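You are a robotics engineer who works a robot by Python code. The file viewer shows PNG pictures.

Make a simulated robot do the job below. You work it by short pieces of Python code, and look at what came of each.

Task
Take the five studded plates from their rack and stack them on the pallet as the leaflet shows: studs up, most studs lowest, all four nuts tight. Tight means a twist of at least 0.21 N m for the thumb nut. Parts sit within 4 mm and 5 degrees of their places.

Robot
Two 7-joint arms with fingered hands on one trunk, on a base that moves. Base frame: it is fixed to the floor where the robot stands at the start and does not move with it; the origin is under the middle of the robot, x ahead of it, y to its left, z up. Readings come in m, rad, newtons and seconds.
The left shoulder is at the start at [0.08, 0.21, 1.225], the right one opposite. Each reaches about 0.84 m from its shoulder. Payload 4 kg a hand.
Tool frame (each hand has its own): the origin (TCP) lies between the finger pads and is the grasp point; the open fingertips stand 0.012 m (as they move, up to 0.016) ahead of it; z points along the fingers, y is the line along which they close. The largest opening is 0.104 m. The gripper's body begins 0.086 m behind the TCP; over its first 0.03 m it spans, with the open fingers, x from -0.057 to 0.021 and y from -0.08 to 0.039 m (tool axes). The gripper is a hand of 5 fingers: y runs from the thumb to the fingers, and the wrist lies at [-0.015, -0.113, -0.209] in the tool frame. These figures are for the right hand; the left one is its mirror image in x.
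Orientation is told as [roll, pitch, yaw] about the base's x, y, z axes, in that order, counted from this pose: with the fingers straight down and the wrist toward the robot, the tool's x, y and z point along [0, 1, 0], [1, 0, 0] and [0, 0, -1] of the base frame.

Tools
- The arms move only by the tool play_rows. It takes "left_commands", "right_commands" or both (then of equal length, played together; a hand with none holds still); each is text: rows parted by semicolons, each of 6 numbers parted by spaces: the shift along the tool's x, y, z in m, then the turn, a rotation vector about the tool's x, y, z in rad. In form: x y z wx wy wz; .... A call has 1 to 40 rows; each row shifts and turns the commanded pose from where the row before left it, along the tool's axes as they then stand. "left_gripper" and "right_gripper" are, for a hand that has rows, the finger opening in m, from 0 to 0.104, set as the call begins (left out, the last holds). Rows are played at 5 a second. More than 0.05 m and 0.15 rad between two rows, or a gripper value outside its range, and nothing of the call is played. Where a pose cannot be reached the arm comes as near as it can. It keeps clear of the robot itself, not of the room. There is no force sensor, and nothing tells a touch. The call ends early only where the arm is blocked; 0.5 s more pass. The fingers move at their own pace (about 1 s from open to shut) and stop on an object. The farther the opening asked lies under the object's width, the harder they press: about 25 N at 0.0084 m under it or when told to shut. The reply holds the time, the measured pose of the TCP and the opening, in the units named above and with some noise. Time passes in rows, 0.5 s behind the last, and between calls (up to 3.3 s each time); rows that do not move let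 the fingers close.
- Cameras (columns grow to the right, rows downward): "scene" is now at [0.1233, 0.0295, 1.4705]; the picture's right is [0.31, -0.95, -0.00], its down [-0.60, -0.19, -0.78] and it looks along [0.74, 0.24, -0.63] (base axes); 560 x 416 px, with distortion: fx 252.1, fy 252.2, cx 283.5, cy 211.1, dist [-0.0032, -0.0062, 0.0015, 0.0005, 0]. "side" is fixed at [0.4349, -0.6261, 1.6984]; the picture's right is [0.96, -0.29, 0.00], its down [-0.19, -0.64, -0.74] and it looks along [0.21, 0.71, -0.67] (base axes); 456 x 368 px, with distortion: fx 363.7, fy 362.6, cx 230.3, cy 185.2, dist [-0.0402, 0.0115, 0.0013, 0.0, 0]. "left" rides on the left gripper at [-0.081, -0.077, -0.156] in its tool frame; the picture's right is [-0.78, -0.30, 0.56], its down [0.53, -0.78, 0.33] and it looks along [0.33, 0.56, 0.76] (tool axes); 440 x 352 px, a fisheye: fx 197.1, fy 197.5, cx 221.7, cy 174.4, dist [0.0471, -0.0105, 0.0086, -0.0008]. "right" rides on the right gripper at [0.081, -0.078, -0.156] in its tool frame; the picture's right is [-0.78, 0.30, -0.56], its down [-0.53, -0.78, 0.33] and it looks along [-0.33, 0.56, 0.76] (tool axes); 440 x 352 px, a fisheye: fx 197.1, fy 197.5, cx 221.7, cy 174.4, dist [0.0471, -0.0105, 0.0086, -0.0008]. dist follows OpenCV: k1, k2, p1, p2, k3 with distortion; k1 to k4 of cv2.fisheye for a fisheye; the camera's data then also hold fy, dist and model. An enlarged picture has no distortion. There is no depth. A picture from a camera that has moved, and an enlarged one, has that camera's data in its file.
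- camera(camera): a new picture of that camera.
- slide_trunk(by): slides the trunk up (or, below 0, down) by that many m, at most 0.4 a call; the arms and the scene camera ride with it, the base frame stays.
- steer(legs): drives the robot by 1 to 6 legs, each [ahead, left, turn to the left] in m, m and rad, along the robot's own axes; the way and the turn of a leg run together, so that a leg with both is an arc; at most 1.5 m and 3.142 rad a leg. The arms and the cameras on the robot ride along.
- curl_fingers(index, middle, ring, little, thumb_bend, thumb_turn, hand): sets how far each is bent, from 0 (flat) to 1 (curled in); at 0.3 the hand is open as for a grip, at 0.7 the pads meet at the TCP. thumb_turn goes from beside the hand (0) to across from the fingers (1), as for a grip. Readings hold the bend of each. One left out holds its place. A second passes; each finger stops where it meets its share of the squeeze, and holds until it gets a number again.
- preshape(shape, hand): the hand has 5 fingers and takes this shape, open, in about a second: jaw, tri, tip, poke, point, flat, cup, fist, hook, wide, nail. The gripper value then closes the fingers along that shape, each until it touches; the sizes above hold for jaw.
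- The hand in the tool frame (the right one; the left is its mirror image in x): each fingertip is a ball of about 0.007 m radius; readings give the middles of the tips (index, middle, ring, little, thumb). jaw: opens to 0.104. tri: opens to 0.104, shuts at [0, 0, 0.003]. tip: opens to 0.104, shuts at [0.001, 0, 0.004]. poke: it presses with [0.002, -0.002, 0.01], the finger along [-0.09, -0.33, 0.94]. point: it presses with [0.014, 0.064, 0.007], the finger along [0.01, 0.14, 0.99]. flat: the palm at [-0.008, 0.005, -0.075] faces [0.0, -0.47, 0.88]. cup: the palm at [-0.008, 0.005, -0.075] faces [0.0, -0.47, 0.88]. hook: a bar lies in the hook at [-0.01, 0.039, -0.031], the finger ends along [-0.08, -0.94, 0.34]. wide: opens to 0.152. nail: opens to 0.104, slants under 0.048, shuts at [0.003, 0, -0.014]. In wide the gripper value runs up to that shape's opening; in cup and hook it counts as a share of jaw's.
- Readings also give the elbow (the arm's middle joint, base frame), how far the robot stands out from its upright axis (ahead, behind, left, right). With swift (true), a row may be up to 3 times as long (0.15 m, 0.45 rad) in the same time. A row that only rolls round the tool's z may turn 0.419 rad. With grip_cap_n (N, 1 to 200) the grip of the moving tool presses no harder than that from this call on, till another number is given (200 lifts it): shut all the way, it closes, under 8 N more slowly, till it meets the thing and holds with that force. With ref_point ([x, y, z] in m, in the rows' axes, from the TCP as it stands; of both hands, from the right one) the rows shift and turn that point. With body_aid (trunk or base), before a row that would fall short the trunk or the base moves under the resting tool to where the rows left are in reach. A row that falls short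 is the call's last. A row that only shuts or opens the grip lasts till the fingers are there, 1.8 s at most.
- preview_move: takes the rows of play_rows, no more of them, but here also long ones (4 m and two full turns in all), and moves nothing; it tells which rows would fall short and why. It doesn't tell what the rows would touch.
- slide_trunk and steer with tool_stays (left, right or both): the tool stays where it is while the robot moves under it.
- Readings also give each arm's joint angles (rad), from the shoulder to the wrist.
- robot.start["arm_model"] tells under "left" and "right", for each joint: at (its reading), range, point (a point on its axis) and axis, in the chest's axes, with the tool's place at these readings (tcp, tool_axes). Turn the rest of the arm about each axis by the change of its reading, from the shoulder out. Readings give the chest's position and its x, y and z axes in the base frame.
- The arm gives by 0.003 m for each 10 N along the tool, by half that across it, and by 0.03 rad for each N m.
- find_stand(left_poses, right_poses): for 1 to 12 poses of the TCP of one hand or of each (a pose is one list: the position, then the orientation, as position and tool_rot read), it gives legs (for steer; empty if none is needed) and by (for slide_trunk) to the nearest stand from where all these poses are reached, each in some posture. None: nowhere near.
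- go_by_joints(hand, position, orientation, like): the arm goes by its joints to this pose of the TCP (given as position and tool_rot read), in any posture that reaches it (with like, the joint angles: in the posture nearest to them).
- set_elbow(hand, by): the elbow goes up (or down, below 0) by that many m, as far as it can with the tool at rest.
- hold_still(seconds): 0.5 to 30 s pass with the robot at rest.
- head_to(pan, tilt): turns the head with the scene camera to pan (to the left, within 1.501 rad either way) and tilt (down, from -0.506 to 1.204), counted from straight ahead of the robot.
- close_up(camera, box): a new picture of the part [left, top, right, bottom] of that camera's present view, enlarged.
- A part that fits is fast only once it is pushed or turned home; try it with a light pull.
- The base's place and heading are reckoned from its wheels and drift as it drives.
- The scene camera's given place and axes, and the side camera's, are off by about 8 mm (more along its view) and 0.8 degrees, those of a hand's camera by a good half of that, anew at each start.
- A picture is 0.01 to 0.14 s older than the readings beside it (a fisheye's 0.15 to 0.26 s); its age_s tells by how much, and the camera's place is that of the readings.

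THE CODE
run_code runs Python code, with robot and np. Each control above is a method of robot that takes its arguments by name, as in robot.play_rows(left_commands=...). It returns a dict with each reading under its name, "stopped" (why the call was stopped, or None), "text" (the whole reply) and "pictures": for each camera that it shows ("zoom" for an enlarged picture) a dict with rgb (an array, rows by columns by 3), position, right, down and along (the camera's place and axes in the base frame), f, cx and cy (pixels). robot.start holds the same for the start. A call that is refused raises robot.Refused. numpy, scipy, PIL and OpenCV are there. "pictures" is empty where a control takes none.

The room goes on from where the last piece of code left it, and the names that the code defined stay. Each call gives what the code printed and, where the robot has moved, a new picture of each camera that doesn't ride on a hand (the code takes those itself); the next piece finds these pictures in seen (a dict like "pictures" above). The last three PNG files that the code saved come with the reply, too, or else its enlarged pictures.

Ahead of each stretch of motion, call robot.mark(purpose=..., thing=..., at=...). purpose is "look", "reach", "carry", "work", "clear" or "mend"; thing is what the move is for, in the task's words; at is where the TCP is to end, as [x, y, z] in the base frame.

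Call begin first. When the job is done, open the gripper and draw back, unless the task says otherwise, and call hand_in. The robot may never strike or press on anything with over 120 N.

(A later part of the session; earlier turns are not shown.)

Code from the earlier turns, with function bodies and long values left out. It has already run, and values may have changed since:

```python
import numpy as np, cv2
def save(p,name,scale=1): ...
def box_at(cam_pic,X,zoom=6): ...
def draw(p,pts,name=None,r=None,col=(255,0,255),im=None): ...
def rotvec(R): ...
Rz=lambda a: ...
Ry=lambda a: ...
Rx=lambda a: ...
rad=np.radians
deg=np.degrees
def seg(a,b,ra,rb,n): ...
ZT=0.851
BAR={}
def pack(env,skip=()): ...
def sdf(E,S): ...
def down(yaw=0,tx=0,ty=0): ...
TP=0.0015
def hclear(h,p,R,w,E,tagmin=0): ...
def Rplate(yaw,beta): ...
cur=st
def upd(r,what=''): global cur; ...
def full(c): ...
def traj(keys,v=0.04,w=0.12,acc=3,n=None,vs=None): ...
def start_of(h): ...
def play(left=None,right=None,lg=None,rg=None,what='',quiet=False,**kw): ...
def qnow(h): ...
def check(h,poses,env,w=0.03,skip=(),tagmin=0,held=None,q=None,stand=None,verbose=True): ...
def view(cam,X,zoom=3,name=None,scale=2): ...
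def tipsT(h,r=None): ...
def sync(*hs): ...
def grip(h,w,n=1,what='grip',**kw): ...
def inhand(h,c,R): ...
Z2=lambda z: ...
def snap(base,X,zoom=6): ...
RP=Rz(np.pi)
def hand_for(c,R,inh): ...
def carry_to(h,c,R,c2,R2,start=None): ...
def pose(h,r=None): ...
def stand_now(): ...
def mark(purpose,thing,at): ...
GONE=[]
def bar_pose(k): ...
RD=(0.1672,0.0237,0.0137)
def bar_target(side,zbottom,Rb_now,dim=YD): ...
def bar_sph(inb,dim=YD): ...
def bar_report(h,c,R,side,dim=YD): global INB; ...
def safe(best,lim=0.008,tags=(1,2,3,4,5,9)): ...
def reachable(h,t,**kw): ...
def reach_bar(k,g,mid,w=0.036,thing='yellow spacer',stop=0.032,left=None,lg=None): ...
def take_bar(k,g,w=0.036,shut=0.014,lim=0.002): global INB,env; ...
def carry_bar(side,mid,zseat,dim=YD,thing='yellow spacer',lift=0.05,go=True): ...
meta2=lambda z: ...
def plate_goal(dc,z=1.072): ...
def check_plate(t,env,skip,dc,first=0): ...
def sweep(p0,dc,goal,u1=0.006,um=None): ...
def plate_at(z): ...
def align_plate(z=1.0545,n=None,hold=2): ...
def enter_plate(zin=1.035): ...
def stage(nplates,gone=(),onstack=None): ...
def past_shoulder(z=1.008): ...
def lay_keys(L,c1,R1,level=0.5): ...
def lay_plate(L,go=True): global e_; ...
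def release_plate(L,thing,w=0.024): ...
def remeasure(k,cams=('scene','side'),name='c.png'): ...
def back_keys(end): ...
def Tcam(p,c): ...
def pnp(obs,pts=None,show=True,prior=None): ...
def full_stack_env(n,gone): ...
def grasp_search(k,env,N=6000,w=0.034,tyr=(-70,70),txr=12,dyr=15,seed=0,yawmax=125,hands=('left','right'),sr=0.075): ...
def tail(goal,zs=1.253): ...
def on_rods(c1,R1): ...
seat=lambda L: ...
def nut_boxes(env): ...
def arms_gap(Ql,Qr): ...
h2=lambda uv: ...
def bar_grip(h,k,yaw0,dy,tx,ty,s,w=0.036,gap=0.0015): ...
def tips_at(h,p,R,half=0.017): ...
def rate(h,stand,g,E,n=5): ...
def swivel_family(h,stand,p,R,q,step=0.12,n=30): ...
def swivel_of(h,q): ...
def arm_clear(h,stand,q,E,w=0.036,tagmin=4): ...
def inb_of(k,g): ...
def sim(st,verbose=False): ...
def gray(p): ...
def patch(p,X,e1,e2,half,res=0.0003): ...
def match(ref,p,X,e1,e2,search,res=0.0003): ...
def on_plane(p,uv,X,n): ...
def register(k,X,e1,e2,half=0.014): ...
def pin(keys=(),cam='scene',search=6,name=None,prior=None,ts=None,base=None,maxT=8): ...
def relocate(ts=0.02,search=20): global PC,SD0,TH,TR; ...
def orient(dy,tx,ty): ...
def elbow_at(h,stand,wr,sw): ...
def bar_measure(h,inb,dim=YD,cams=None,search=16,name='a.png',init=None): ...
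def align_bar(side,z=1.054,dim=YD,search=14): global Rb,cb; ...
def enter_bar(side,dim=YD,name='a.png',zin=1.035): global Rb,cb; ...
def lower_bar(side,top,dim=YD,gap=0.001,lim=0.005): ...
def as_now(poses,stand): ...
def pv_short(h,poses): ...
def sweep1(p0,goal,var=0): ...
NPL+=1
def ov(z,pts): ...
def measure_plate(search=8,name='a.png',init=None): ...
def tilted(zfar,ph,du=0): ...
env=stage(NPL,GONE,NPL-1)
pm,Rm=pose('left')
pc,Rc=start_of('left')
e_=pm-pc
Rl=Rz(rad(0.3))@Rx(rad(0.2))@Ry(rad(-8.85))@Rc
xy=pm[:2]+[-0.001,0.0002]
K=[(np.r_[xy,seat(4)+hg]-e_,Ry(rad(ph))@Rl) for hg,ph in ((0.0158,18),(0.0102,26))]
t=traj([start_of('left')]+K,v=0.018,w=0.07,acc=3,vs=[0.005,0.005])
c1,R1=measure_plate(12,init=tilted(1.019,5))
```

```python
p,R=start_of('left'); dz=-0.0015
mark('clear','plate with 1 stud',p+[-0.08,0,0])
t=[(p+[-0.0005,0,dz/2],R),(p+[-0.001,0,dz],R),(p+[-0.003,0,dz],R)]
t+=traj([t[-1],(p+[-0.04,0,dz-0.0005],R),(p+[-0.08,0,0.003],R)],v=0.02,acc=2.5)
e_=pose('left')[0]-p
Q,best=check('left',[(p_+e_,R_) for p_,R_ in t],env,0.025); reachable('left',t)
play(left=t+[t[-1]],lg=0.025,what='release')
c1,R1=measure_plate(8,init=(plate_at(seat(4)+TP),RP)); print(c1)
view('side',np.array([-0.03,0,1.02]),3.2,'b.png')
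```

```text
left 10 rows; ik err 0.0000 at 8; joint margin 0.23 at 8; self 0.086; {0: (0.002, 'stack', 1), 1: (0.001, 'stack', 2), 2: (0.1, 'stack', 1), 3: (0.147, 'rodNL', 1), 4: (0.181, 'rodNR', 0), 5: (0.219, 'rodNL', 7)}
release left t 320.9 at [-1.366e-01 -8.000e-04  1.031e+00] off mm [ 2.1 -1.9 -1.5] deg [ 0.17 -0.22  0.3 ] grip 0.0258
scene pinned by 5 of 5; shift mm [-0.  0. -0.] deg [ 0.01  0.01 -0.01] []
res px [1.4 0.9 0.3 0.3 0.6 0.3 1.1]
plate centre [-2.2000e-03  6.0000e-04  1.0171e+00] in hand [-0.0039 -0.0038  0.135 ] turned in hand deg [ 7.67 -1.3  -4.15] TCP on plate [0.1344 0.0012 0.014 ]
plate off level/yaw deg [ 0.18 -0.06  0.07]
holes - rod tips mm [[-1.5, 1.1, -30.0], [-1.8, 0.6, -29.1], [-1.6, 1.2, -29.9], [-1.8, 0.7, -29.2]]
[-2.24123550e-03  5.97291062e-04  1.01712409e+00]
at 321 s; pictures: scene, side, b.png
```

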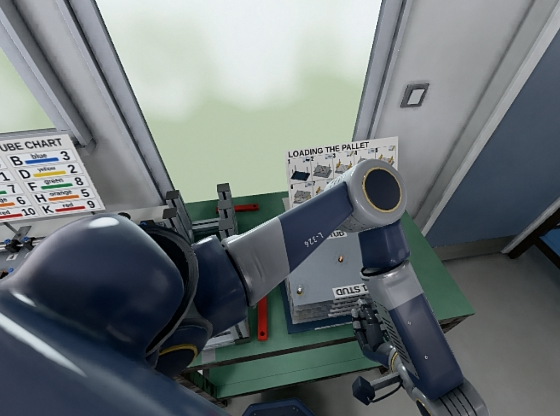

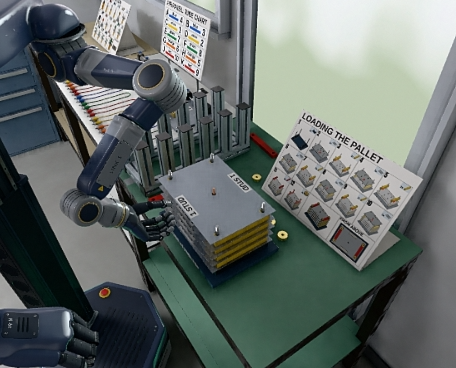

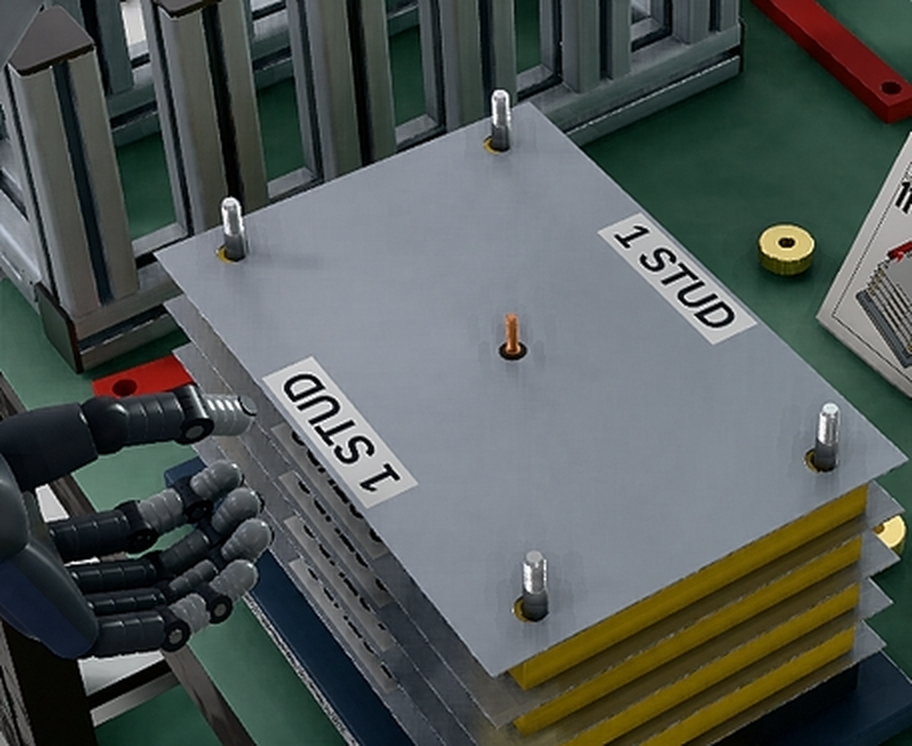

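```python
TOP=1.0176
env=stage(NPL,GONE); nut_boxes(env)
for j in range(1,5): env.pop('stud_%d'%j)
c,R,hh=env['stack']; env['stack']=(np.array([-0.002,0,(0.898+TOP)/2]),R,np.array([0.0995,0.144,(TOP-0.898)/2]))
yawR=BAR['R2'][1]+np.pi/2; ER=pack(env,('table','R2')); st=stand_now()
rg=np.random.default_rng(2); out=[]
for _ in range(2500):
    ty,dy,tx,s=rg.uniform(6,18),rg.uniform(0,11),rg.uniform(-3,5),rg.uniform(0.0,0.03)
    g_=bar_grip('left','R2',yawR,dy,tx,ty,s,w=0.036,gap=0.0008); tp=tips_at('left',*g_)[:,2]-ZT
    if tp[1]>0.0125 or tp[4]>0.012: continue
    d,n,tg,wr=hclear('left',*g_,0.036,ER); el,dist=elbow_at('left',st,wr,100)
    if el is None: continue
    fa=sdf(ER,seg(wr,el,0.04,0.046,12)).min()
    out.append((round(min(fa,d),4),round(fa,3),round(d,3),n,int(tg),round(ty,1),round(dy,1),round(tx,1),round(s,3),round(dist,3),(tp*1000).round(1).tolist()))
out.sort(reverse=True)
for smax in (0.03,0.022,0.015,0.008):
    for o in [o for o in out if o[8]<=smax][:3]: print(smax,[x if isinstance(x,(str,list)) else float(x) for x in o])
```

```text
0.03 [0.0208, 0.025, 0.021, 'leaflet', 3.0, 14.4, 3.0, 1.4, 0.028, 0.581, [7.9, 12.1, 20.0, 35.3, 11.1]]
0.03 [0.0206, 0.024, 0.021, 'post5-1', 1.0, 15.9, 1.2, 1.1, 0.026, 0.58, [7.8, 12.5, 20.7, 36.4, 11.1]]
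0.03 [0.0205, 0.027, 0.021, 'leaflet', 3.0, 15.2, 1.7, 2.2, 0.028, 0.583, [8.0, 12.4, 20.5, 36.0, 11.8]]
0.022 [0.0201, 0.028, 0.02, 'post5-1', 2.0, 15.2, 5.4, 2.1, 0.022, 0.585, [8.0, 12.4, 20.5, 36.0, 11.7]]
0.022 [0.0195, 0.031, 0.02, 'post5-1', 1.0, 13.7, 8.9, 2.6, 0.022, 0.588, [8.0, 12.0, 19.7, 34.9, 11.9]]
0.022 [0.0193, 0.027, 0.019, 'post5-1', 1.0, 15.8, 4.9, 1.5, 0.021, 0.584, [7.9, 12.5, 20.7, 36.4, 11.3]]
0.015 [0.0154, 0.027, 0.015, 'post5-1', 1.0, 14.2, 10.4, 1.6, 0.015, 0.587, [7.9, 12.0, 19.9, 35.2, 11.2]]
0.015 [0.0149, 0.028, 0.015, 'post5-1', 1.0, 16.4, 10.5, 0.0, 0.012, 0.587, [7.7, 12.5, 20.9, 36.6, 10.4]]
0.015 [0.0139, 0.021, 0.014, 'post5-1', 1.0, 16.8, 6.6, -1.0, 0.015, 0.581, [7.5, 12.5, 20.9, 36.7, 9.7]]
0.008 [0.0106, 0.021, 0.011, 'post5-1', 1.0, 16.8, 9.7, -0.8, 0.007, 0.584, [7.6, 12.5, 20.9, 36.7, 9.8]]
0.008 [0.0094, 0.02, 0.009, 'post5-1', 2.0, 16.4, 7.7, 0.2, 0.007, 0.583, [7.7, 12.5, 20.9, 36.6, 10.5]]
0.008 [0.009, 0.019, 0.009, 'post5-1', 2.0, 16.4, 6.5, 0.2, 0.008, 0.582, [7.7, 12.5, 20.9, 36.6, 10.5]]
at 321 s; pictures: none, as the robot has not moved
```

```python
gR=bar_grip('left','R2',yawR,7,1.5,14,0.018,w=0.036,gap=0.001); gp_=gR[0]; print(gp_,hclear('left',*gR,0.036,ER),((tips_at('left',*gR)[:,2]-ZT)*1000).round(1))
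sync('left')
keysR=[(np.array([-0.125,0.012,1.10]),Rplate(rad(-165),rad(74))),(np.array([-0.03,0.05,1.16]),Rplate(rad(-115),rad(34))),(np.array([0.17,0.13,1.16]),down(rad(-55),rad(8),rad(6))),(np.array([0.36,0.215,1.09]),Rz(rad(-10))@gR[1]),(gp_+[0.003,-0.02,0.12],gR[1]),(gp_+[0.001,-0.005,0.03],gR[1])]
t=traj([start_of('left')]+keysR,v=0.044,w=0.14,vs=[0.044]*5+[0.03])
Q,best=check('left',t,env,0.036); print(Q[-1].round(2),swivel_of('left',Q[-1])); E=pack(env)
print([ (round(hclear('left',p_,R_,0.036,E)[0]*1000),hclear('left',p_,R_,0.036,E)[1]) for p_,R_ in t[-12:]])
print(pv_short('left',t+[gR]))
fam=swivel_family('left',st,*gR,Q[-1],n=40); print([(round(swivel_of('left',q)),round(arm_clear('left',st,q,ER)[0]*1000)) for q in fam[::3] if 0<swivel_of('left',q)<175])
```

```text
[0.38914193 0.25840226 0.86483061] (np.float64(0.014480763613781505), 'post5-1', np.int64(2), array([0.28389142, 0.21445088, 1.07406459])) [ 8.1 12.2 20.  35.2 11.4]
left 33 rows; ik err 0.0000 at 4; joint margin 0.23 at 3; self 0.087; {0: (0.021, 'R2', 32), 1: (0.019, 'post5-1', 32), 2: (0.02, 'post5-1', 32), 3: (0.023, 'leaflet', 31), 4: (0.041, 'post4-1', 32), 5: (0.111, 'post2-1', 32)}
[ 0.89  1.11 -1.54  0.5   0.64 -0.85  0.85] 98.57453231385924
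[(127, 'leaflet'), (107, 'leaflet'), (92, 'leaflet'), (87, 'leaflet'), (73, 'post5-1'), (54, 'post5-1'), (54, 'post5-1'), (43, 'leaflet'), (33, 'leaflet'), (24, 'post5-1'), (21, 'post5-1'), (19, 'post5-1')]
every row is in reach
[(37, 24), (51, 24), (67, 23), (82, 21), (98, 19), (113, 17), (128, 15), (143, 14), (158, 15), (173, 17)]
at 321 s; pictures: scene, side
```

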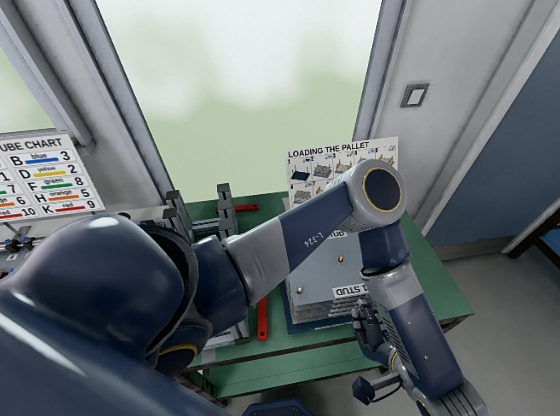

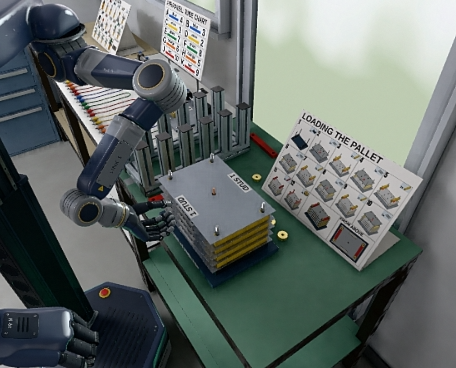

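```python
mark('reach','red clamp bar',gp_)
play(left=t+[t[-1]]*2,lg=0.036,what='to R2')
print('swivel',swivel_of('left',qnow('left')),qnow('left'),np.round(stand_now(),4))
b_=pin(['R2a','R2b','N1','N2'],'left',10,name='c.png'); print(pin.res)
za=Z2(view('scene',gp_+[0,0,0.03],6)); zb=Z2(view('side',gp_+[0,0,0.03],6))
draw(za,tipsT('left'),'a.png',0.007); draw(zb,tipsT('left'),'b.png',0.007)
```

```text
to R2 left t 328.5 at [0.3892 0.2525 0.8935] off mm [-1.  -0.9 -1.3] deg [-0.08 -0.03  0.29] grip 0.0344
swivel 80.95596171988174 [ 0.892  1.192 -1.843  0.529  0.871 -0.813  0.949] [-0.4272  0.2399 -0.8345  1.3452]
left pinned by 1 of 1; shift mm [-1.6  0.9 -0.2] deg [0.06 0.13 0.08] []
   fit rejected
{'R2b': np.float64(0.0)}
at 329 s; pictures: scene, side, c.png, a.png, b.png
```

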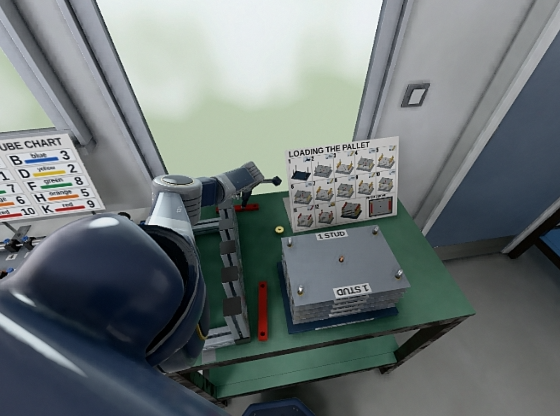

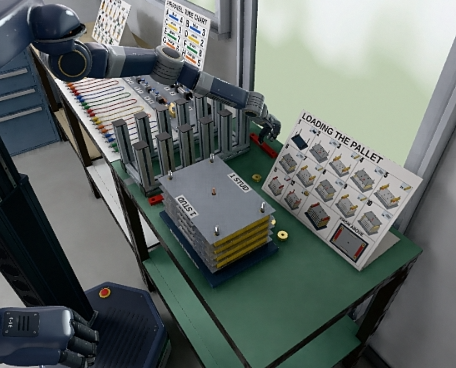

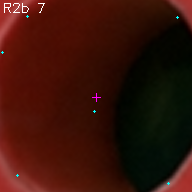

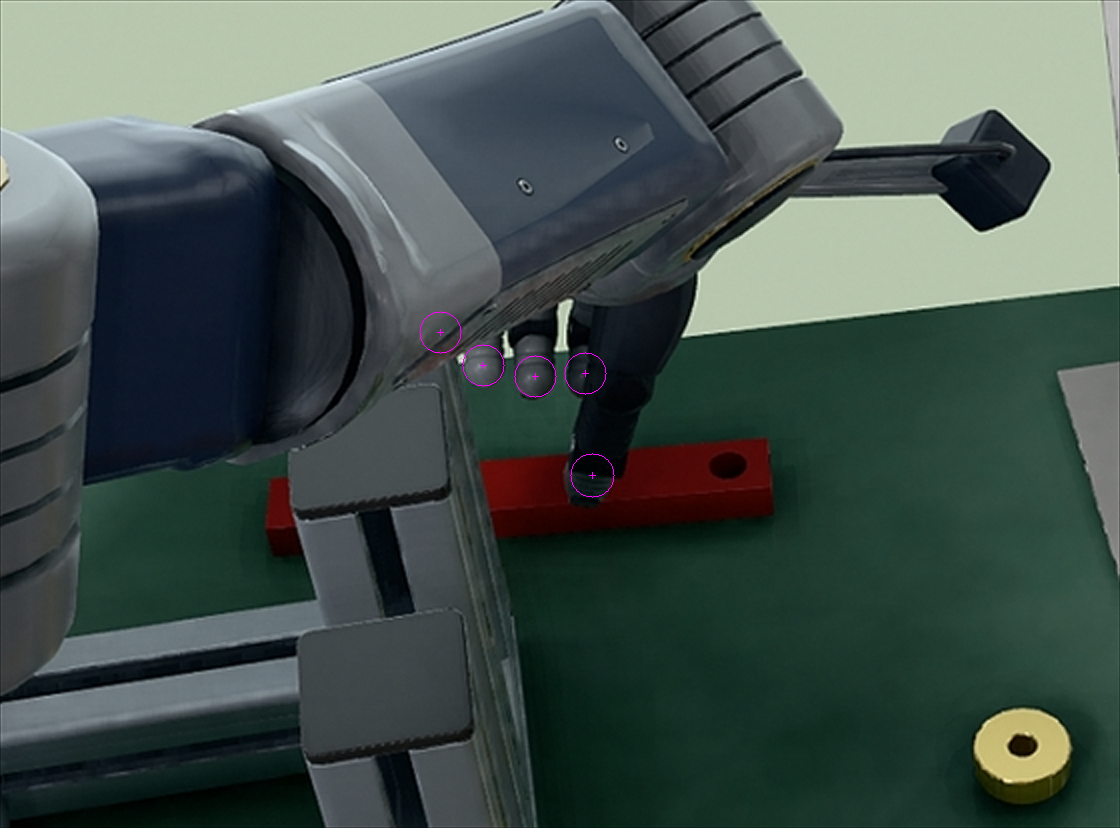

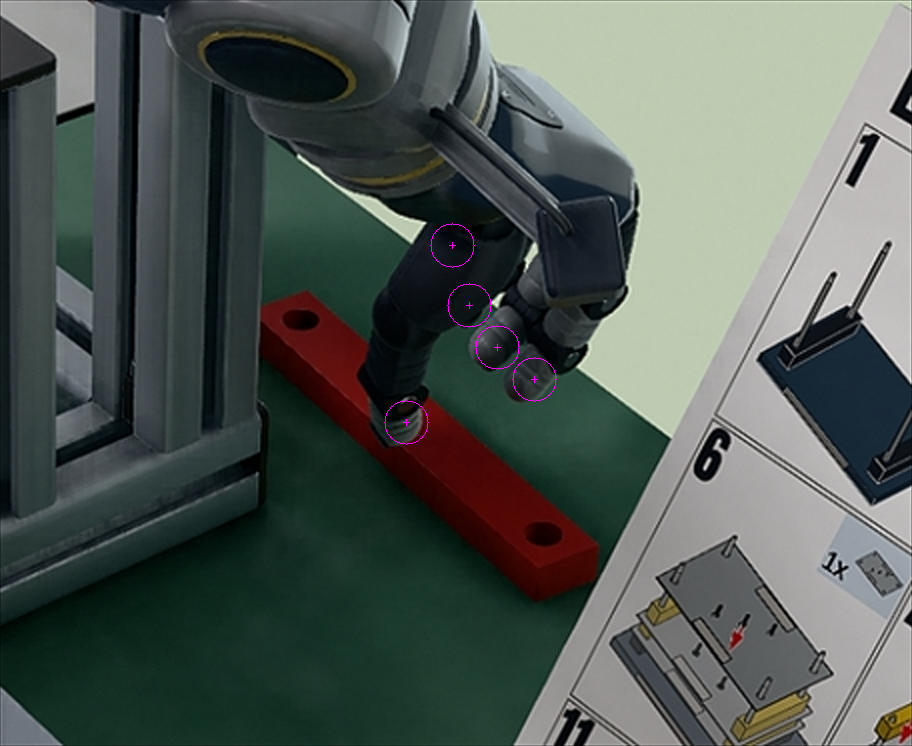

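```python
sync('left'); tgt=(gp_+[0.002,-0.001,0.0003],gR[1])
t=traj([start_of('left'),tgt],v=0.012,acc=1.5)
Q,best=check('left',[(p-[0.002,-0.001,0],R) for p,R in t],env,0.036); reachable('left',t)
play(left=t+[t[-1]],what='down R2')
print(((tipsT('left')[:,2]-ZT)*1000).round(1))
r=grip('left',0.012)
print(((tipsT('left')[:,2]-ZT)*1000).round(1))
INB=inhand('left',*bar_pose('R2')); GONE.append('R2'); env.pop('R2')
cb,Rb=bar_measure('left',INB,RD,search=20); print(cb-bar_pose('R2')[0],deg(rotvec(Rb@bar_pose('R2')[1].T)))
```

```text
left 4 rows; ik err 0.0000 at 3; joint margin 0.34 at 3; self 0.301; {0: (0.001, 'table', 3), 1: (0.015, 'post5-1', 3), 2: (0.014, 'post5-1', 3), 3: (0.024, 'leaflet', 1), 4: (0.02, 'post4-1', 3), 5: (0.108, 'post2-1', 3)}
down R2 left t 329.8 at [0.3919 0.2601 0.8653] off mm [0.7 2.7 0.2] deg [ 0.02  0.15 -0.23] grip 0.0344
[ 8.4 12.4 19.5 35.7 12. ]
grip left t 330.7 at [0.3919 0.2599 0.8653] off mm [0.8 2.5 0.2] deg [ 0.02  0.15 -0.23] grip 0.0201
[0.63, 0.62, 0.65, 0.66, 0.62, 1.0] [[-0.0057, 0.0164, 0.0045], [0.0108, 0.0167, 0.0038], [0.028, 0.0129, -0.0001], [0.0423, 0.0141, -0.0119], [-0.0015, -0.0173, 0.0025]]
[ 8.1 12.8 20.8 35.7 12. ]
scene pinned by 15 of 15; shift mm [-0.1  0.3  0. ] deg [-0.  0. -0.] []
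left pinned by 0 of 0; shift mm [0. 0. 0.] deg [0. 0. 0.] []
   fit rejected
edges [('scene', 69), ('left', 85), ('left', 7), ('side', 176)] median px 0.41 sd mm [0.2  0.15 0.22] deg [0.11 0.57 0.11] 
[-0.00136167 -0.00078964  0.00051389] [-0.10920819  0.05514881  5.11160927]
at 331 s; pictures: scene, side, a.png
```

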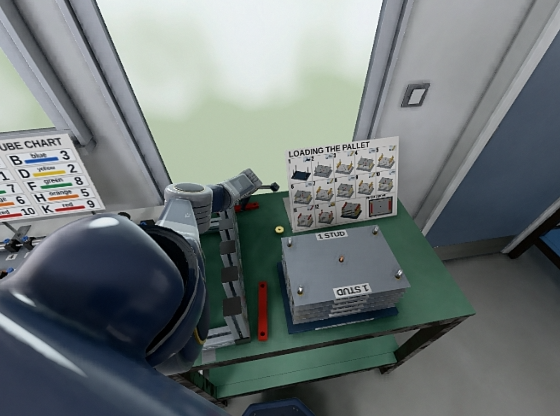

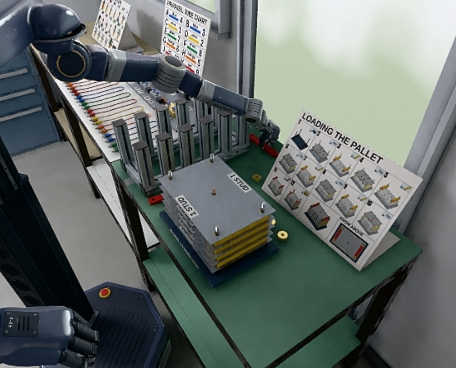

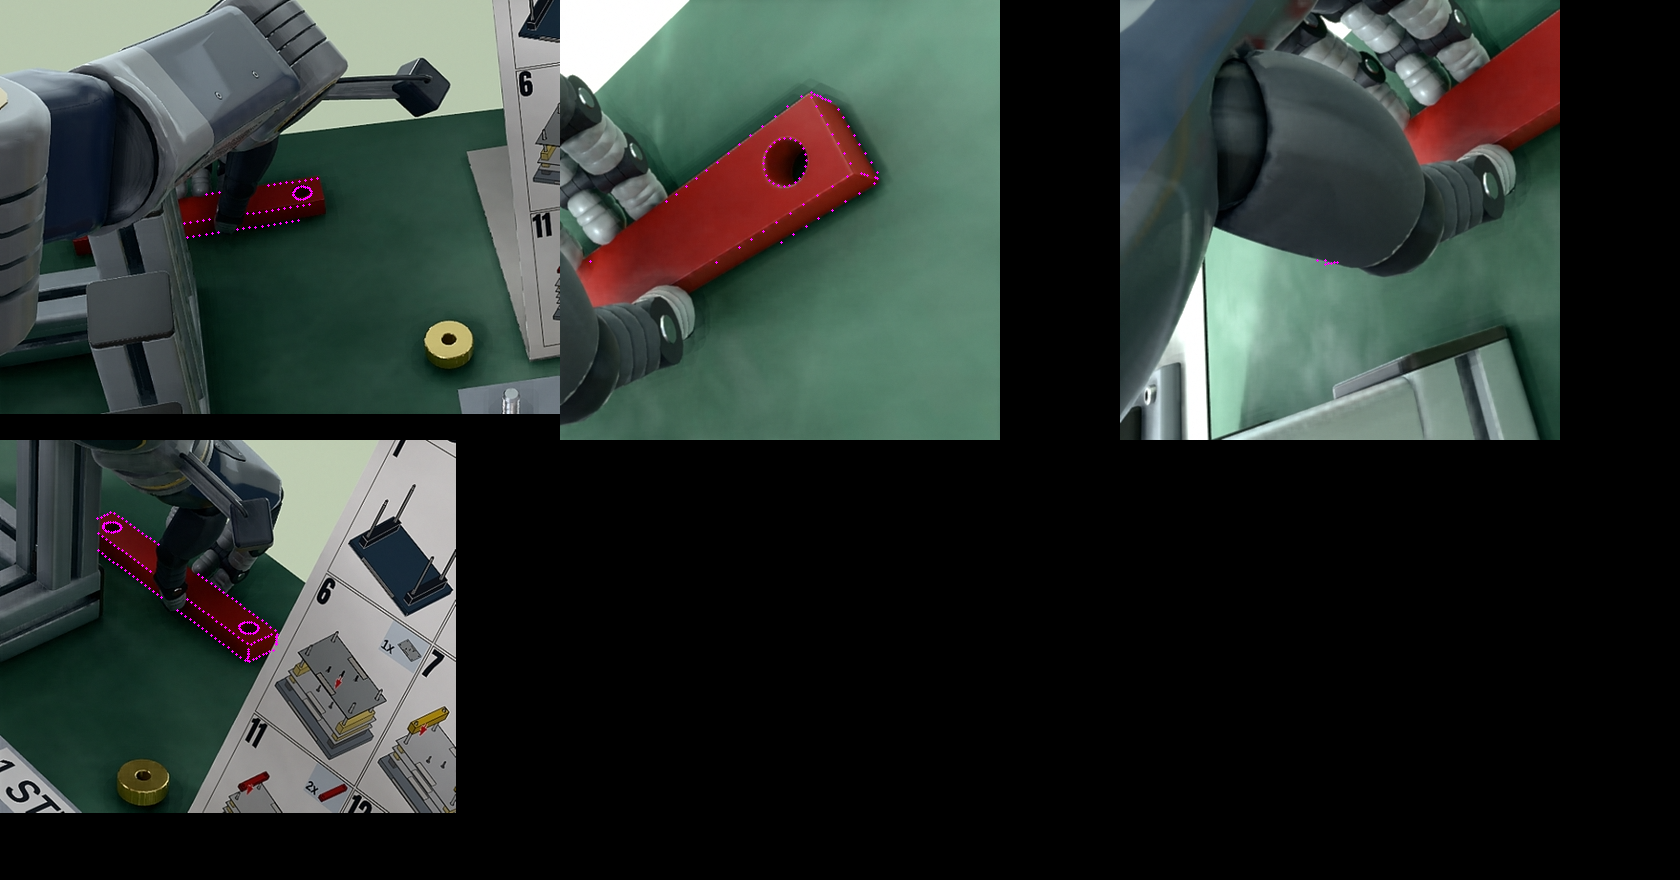

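```python
INB=inhand('left',cb,Rb); INB0=INB; sync('left'); p,R=start_of('left')
Rbar=Rz(rad(-90))@Rb; ct,Rt_=bar_target(-1,1.064,Rbar,RD); tg=hand_for(ct,Rt_,INB); print(tg[0])
mark('carry','red clamp bar',tg[0]-[0,0,1.064-TOP])
t=traj([(p,R),(p+[0.001,-0.005,0.04],R)],v=0.016,acc=2)
play(left=t+[t[-1]],what='lift')
cb,Rb=bar_measure('left',INB,RD,search=20); INB=inhand('left',cb,Rb); print(INB[0]-INB0[0],deg(rotvec(INB[1]@INB0[1].T)),deg(rotvec(Rb@bar_pose('R2')[1].T)))
```

```text
[-0.01634606 -0.1275381   1.07770183]
lift left t 332.3 at [0.3926 0.2521 0.9058] off mm [-0.3 -2.8  0.5] deg [-0.11 -0.01  0.  ] grip 0.0175
scene pinned by 15 of 15; shift mm [-0.1  0.2  0. ] deg [ 0.  0. -0.] []
left pinned by 0 of 0; shift mm [0. 0. 0.] deg [0. 0. 0.] []
   fit rejected
edges [('scene', 85), ('left', 102), ('left', 0), ('side', 146)] median px 0.44 sd mm [0.17 0.13 0.21] deg [0.14 0.47 0.13] 
[0.00260894 0.00397645 0.00375536] [2.51456231 0.20007742 1.05920501] [-0.10450108  2.75326597  4.69062018]
at 332 s; pictures: scene, side, a.png
```

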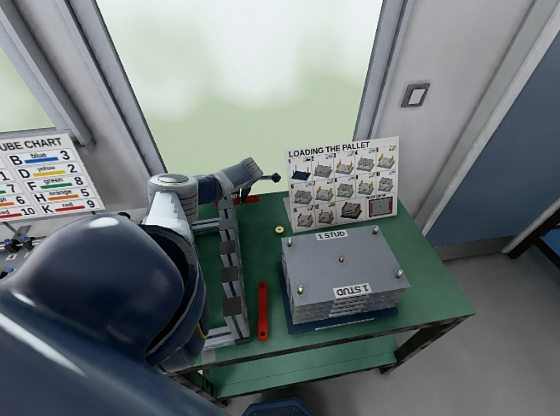

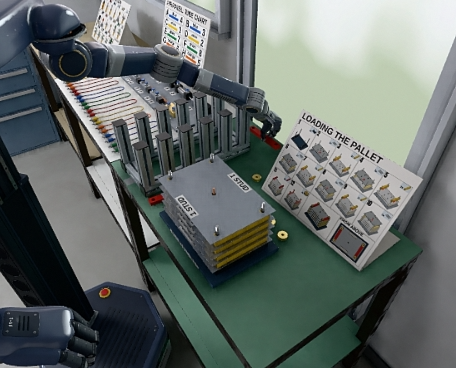

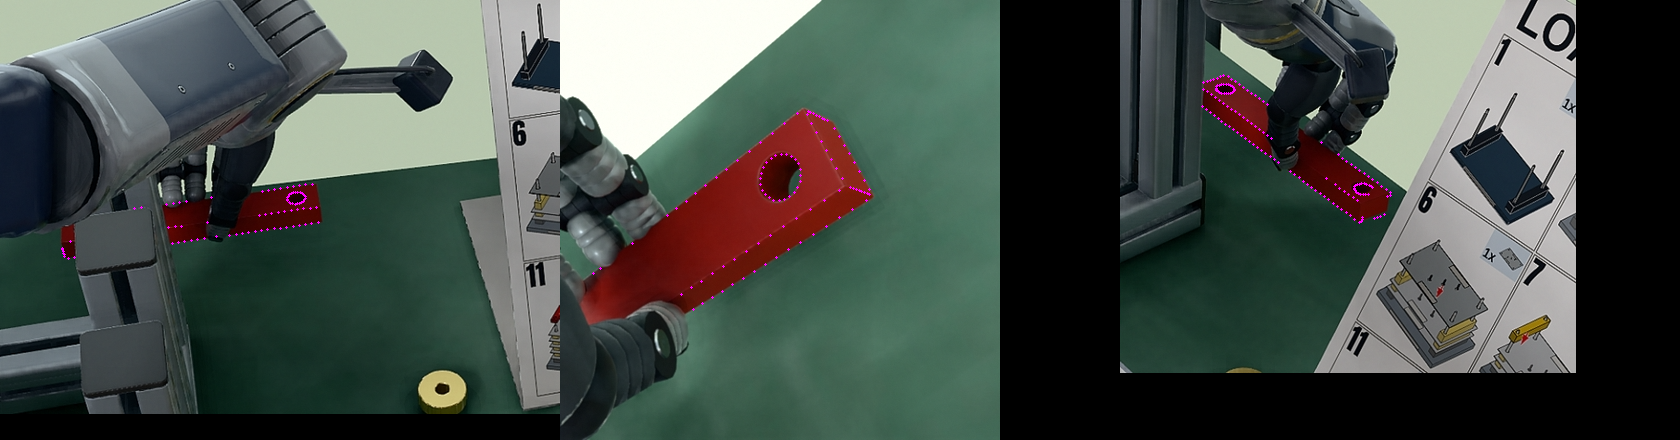

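```python
print(cur['left_bend'],cur['left_fingertips'])
print('tips in bar frame mm',((tipsT('left')+[-0.002,0.001,0]-cb)@Rb*1000).round(1).tolist())
bl=full('left'); save(snap(bl,pose('left')[0],5),'a.png',2); view('side',pose('left')[0],6,'b.png',2.2); view('scene',pose('left')[0],6,'c.png',2)
```

```text
[0.62, 0.61, 0.7, 0.67, 0.62, 1.0] [[-0.0061, 0.0165, 0.0042], [0.0109, 0.0177, 0.0039], [0.0277, 0.0091, -0.0013], [0.0423, 0.0141, -0.0119], [0.0008, -0.0155, 0.0019]]
tips in bar frame mm [[22.5, 13.7, -2.2], [6.1, 14.1, 2.2], [-8.6, 4.7, 11.1], [-20.4, 8.9, 25.0], [17.8, -18.6, 1.0]]
at 332 s; pictures: a.png, b.png, c.png
```

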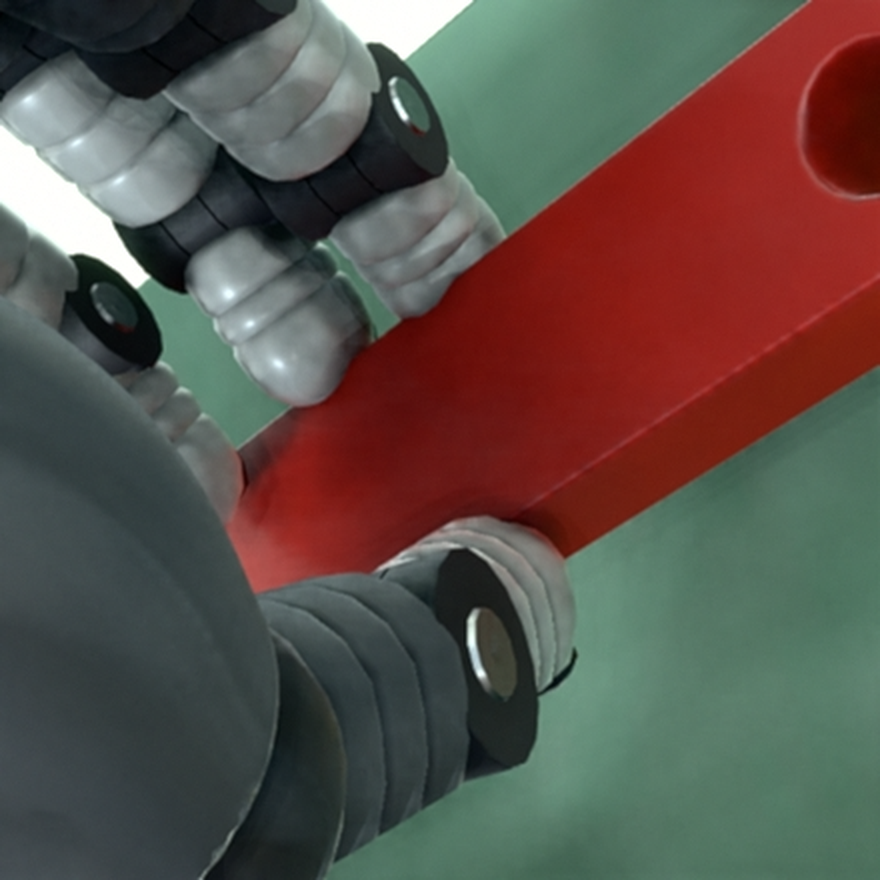

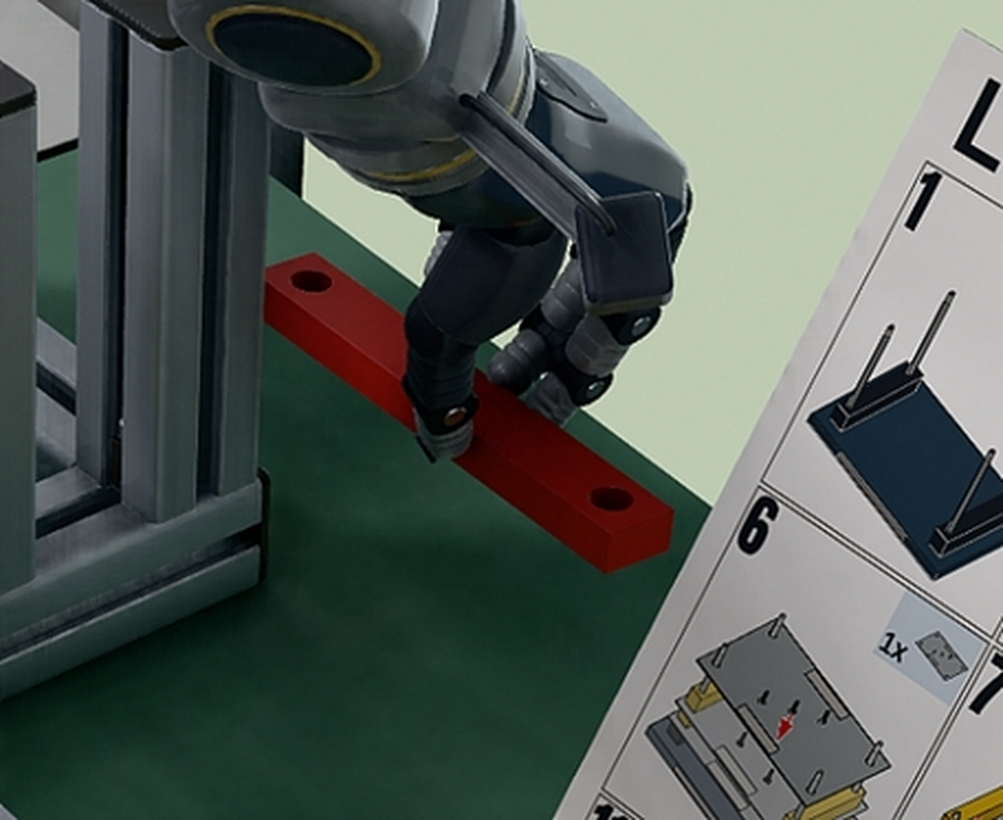

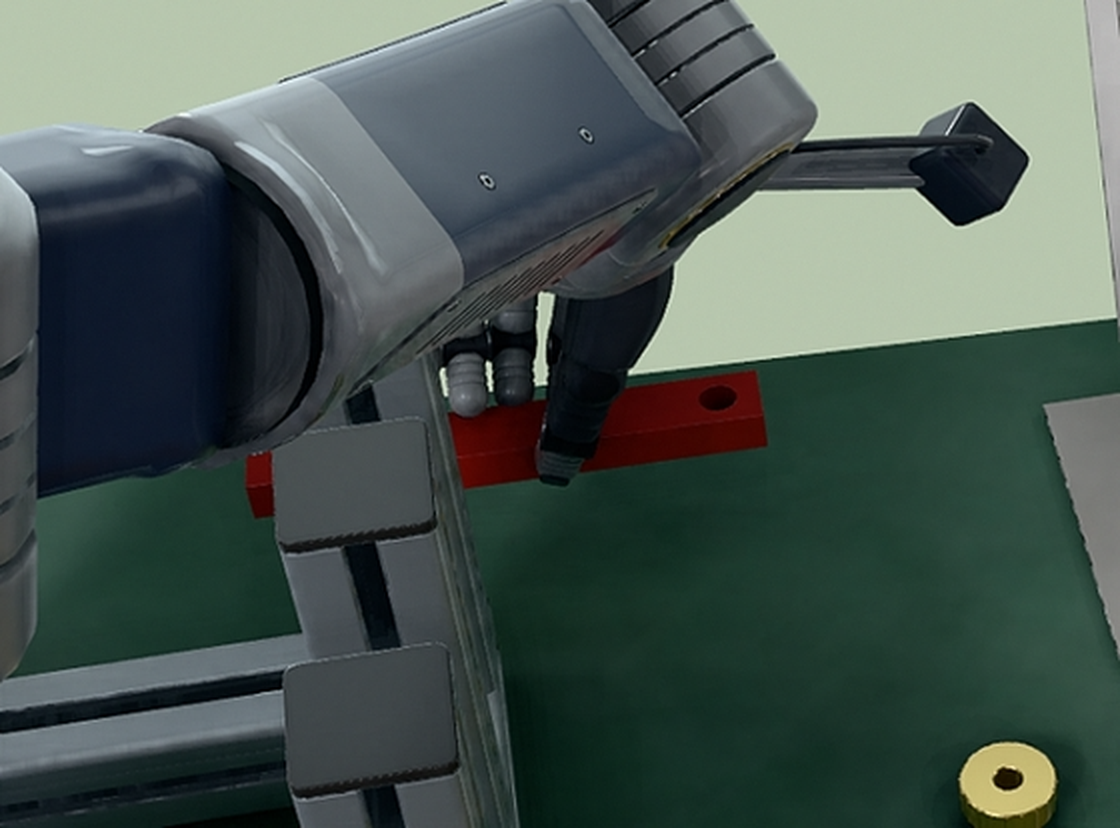

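```python
def raw_zoom(cam,box): return robot.close_up(camera=cam,box=box)['pictures']['zoom']
bl=full('left'); box=box_at(bl,cb+Rb@[0.06,0,-0.005],5); A_=raw_zoom('left',box)
r=upd(robot.hold_still(seconds=2),'still'); B_=raw_zoom('left',box); print(r['left_grip_width'],r['left_fingertips'])
def redmask(p):
    im=p['rgb'].astype(float); return np.clip(((im[...,0]-im[...,1])/(im.sum(2)+30))*4,0,1).astype(np.float32)
print('shift px',cv2.phaseCorrelate(redmask(A_),redmask(B_)),'px per mm',A_['f']/0.18/1000)
save(np.hstack([A_['rgb'],B_['rgb']]),'a.png',1.5)
```

```text
0.0179 [[-0.006, 0.016, 0.0043], [0.0109, 0.0177, 0.0039], [0.0277, 0.0091, -0.0013], [0.0423, 0.0141, -0.0119], [0.0013, -0.0166, 0.0032]]
shift px ((1.5959488280447545, 3.4759823730081223), 0.7142608015649112) px per mm 5.079444444444444
at 334 s; pictures: scene, side, a.png
```

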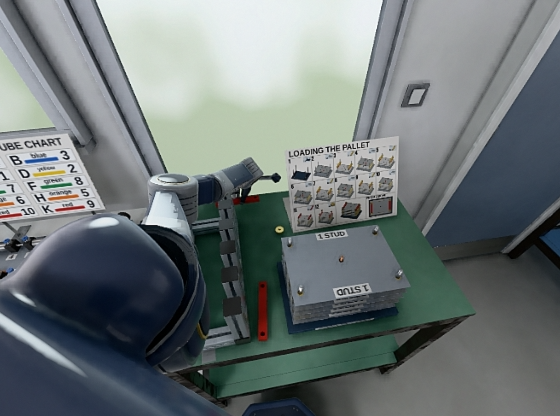

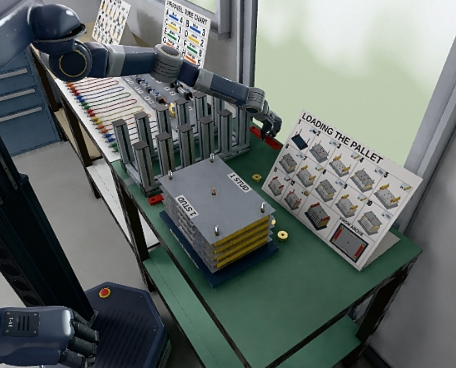

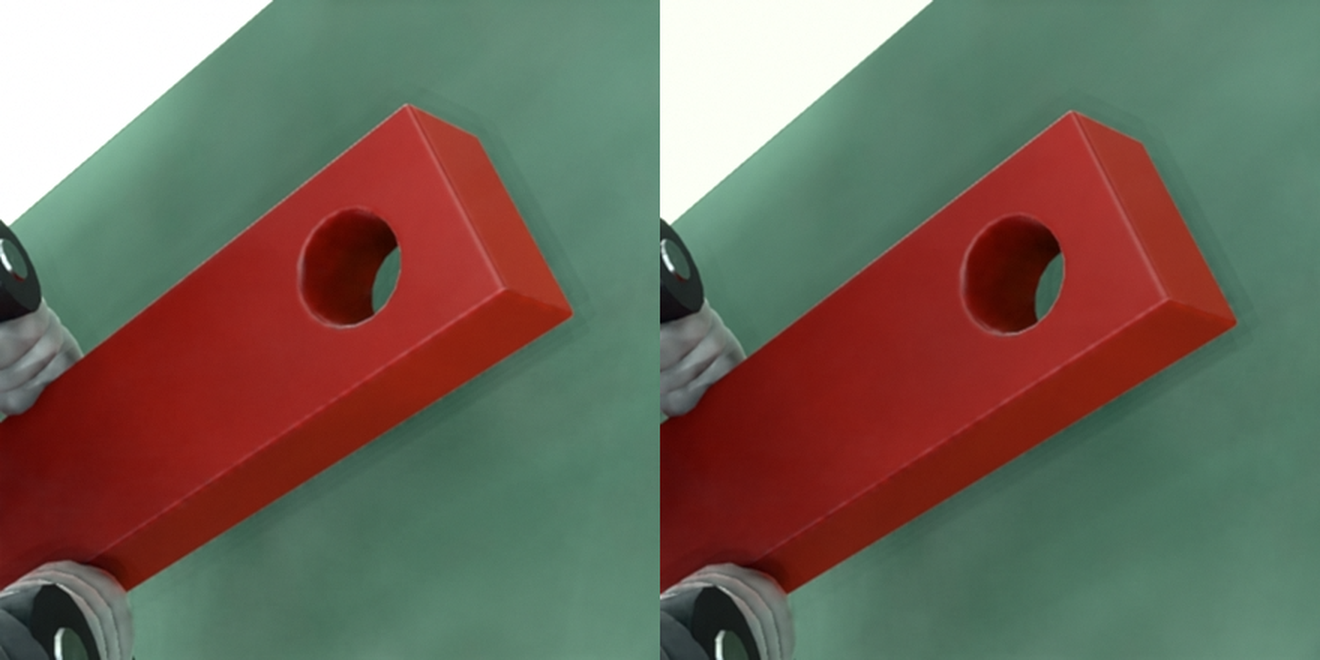

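```python
INB1=INB; cb1,Rb1=cb,Rb
cb,Rb=bar_measure('left',INB,RD,search=10); INB=inhand('left',cb,Rb); print('in hand change mm',((INB[0]-INB1[0])*1000).round(2),deg(rotvec(INB[1]@INB1[1].T)).round(2),'world',((cb-cb1)*1000).round(2),deg(rotvec(Rb@Rb1.T)).round(2))
print('tips in bar frame mm',((tipsT('left')+[-0.002,0.001,0]-cb)@Rb*1000).round(1).tolist())
bl=full('left'); save(snap(bl,pose('left')[0],5),'a.png',2); view('side',pose('left')[0],6,'b.png',2.2)
```

```text
scene pinned by 15 of 15; shift mm [-0.1  0.2  0. ] deg [ 0.  0. -0.] []
left pinned by 0 of 0; shift mm [0. 0. 0.] deg [0. 0. 0.] []
   fit rejected
edges [('scene', 85), ('left', 103), ('left', 0), ('side', 157)] median px 0.42 sd mm [0.21 0.1  0.24] deg [0.17 0.44 0.16] 
in hand change mm [-0.32 -0.19  0.03] [-0.42 -0.86  0.81] world [-0.2  -0.41 -0.06] [-0.75 -0.27 -0.87]
tips in bar frame mm [[21.9, 13.7, -2.6], [5.6, 14.3, 2.2], [-8.8, 4.7, 11.3], [-20.5, 8.8, 25.4], [17.0, -19.3, -0.2]]
at 334 s; pictures: a.png, b.png
```

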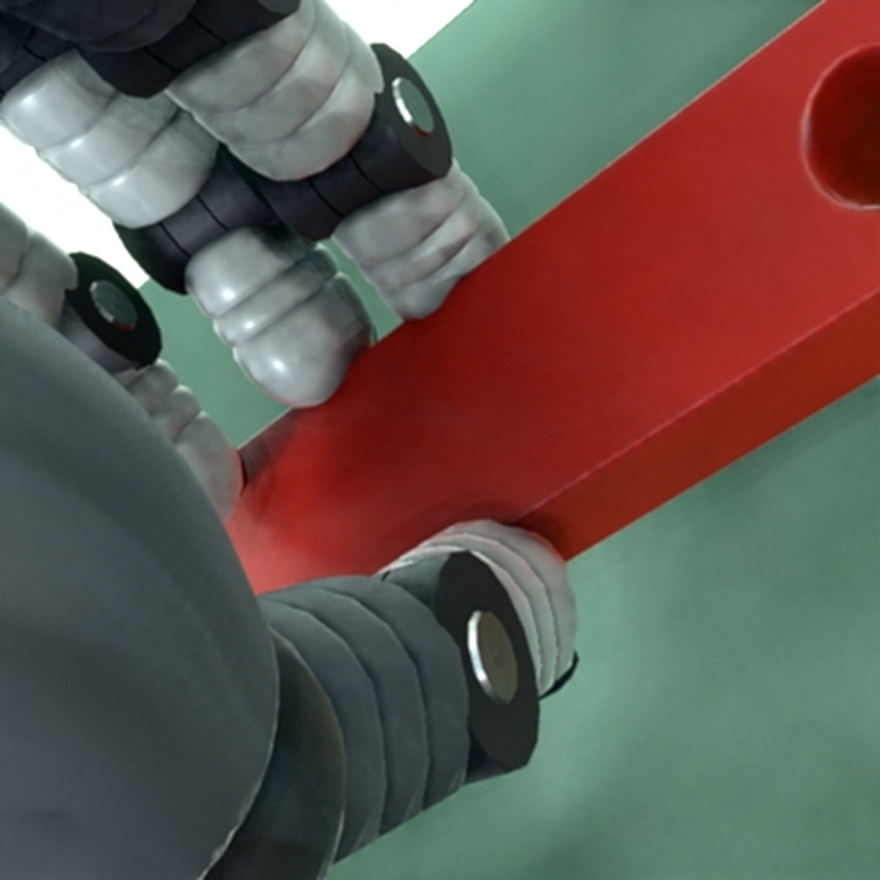

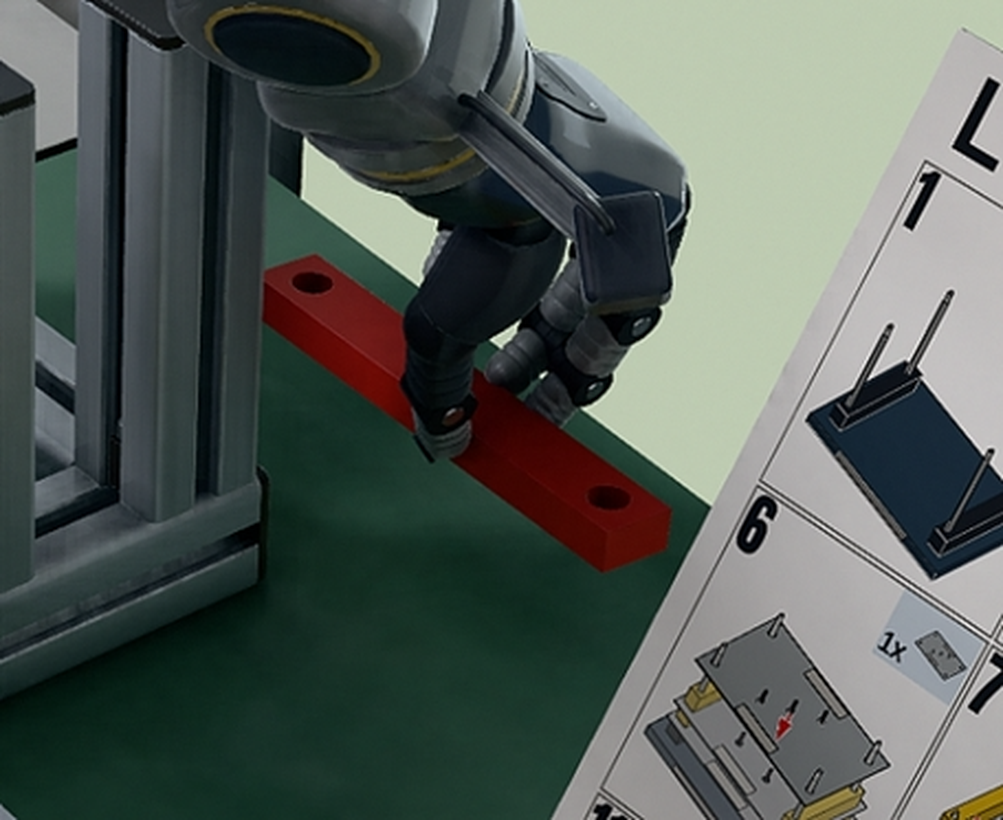

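```python
sync('left'); p,R=start_of('left')
Rbar=Rz(rad(-90))@Rb; ct,Rt_=bar_target(-1,1.063,Rbar,RD); tg=hand_for(ct,Rt_,INB); print(tg[0])
t=traj([(p,R),(np.array([0.392,0.238,0.985]),R),(np.array([0.375,0.21,1.085]),Rz(rad(-8))@R),(np.array([0.25,0.11,1.115]),Rz(rad(-45))@R),(np.array([0.08,-0.05,1.10]),Rz(rad(10))@tg[1]),tg],v=0.034,w=0.11,acc=4)
Q,best=check('left',t[1:],env,0.02,held=bar_sph(INB,RD)); safe(best,0.009); print(Q[-1].round(2),swivel_of('left',Q[-1]))
reachable('left',t+[(tg[0]-[0,0,1.063-TOP],tg[1])])
play(left=t+[t[-1]],what='carry')
SL=['R1a','R1b','N2']; SLB=SL; SLR=['N1','N2','N3','N4','rNL','rFL']
cb,Rb=bar_measure('left',INB,RD,search=20); bar_report('left',cb,Rb,-1,RD)
```

```text
[-0.01968033 -0.12425552  1.07962235]
left 25 rows; ik err 0.0000 at 5; joint margin 0.55 at 0; self 0.268; {0: (0.044, 'rodFR', 20), 1: (0.024, 'post5-1', 0), 2: (0.024, 'post5-1', 0), 3: (0.026, 'leaflet', 0), 4: (0.067, 'post4-1', 0), 5: (0.147, 'post2-1', 0), 9: (0.016, 'rodNR', 24)}
[ 0.55  1.28 -1.53  1.67  0.77 -1.14  0.44] 104.11751946641158
carry left t 340.8 at [-0.0201 -0.123   1.0767] off mm [-0.4  1.3 -2.9] deg [-0.03  0.01  0.03] grip 0.0177
scene pinned by 6 of 6; shift mm [ 0.  0. -0.] deg [ 0.    0.   -0.01] []
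left pinned by 2 of 2; shift mm [-2.5  0.4  1.1] deg [ 0.02 -0.01  0.07] []
   fit rejected
edges [('scene', 22), ('left', 90), ('left', 7), ('side', 110), ('side', 60)] median px 0.42 sd mm [0.07 0.08 0.11] deg [0.43 0.09 0.07] 
in hand [ 0.0151 -0.0013  0.0039] off deg [-0.85  1.3   0.03] hole mouths - tips mm [[-4.3, 3.9, 18.0], [-4.4, 4.0, 14.7]]
at 341 s; pictures: scene, side, a.png
```

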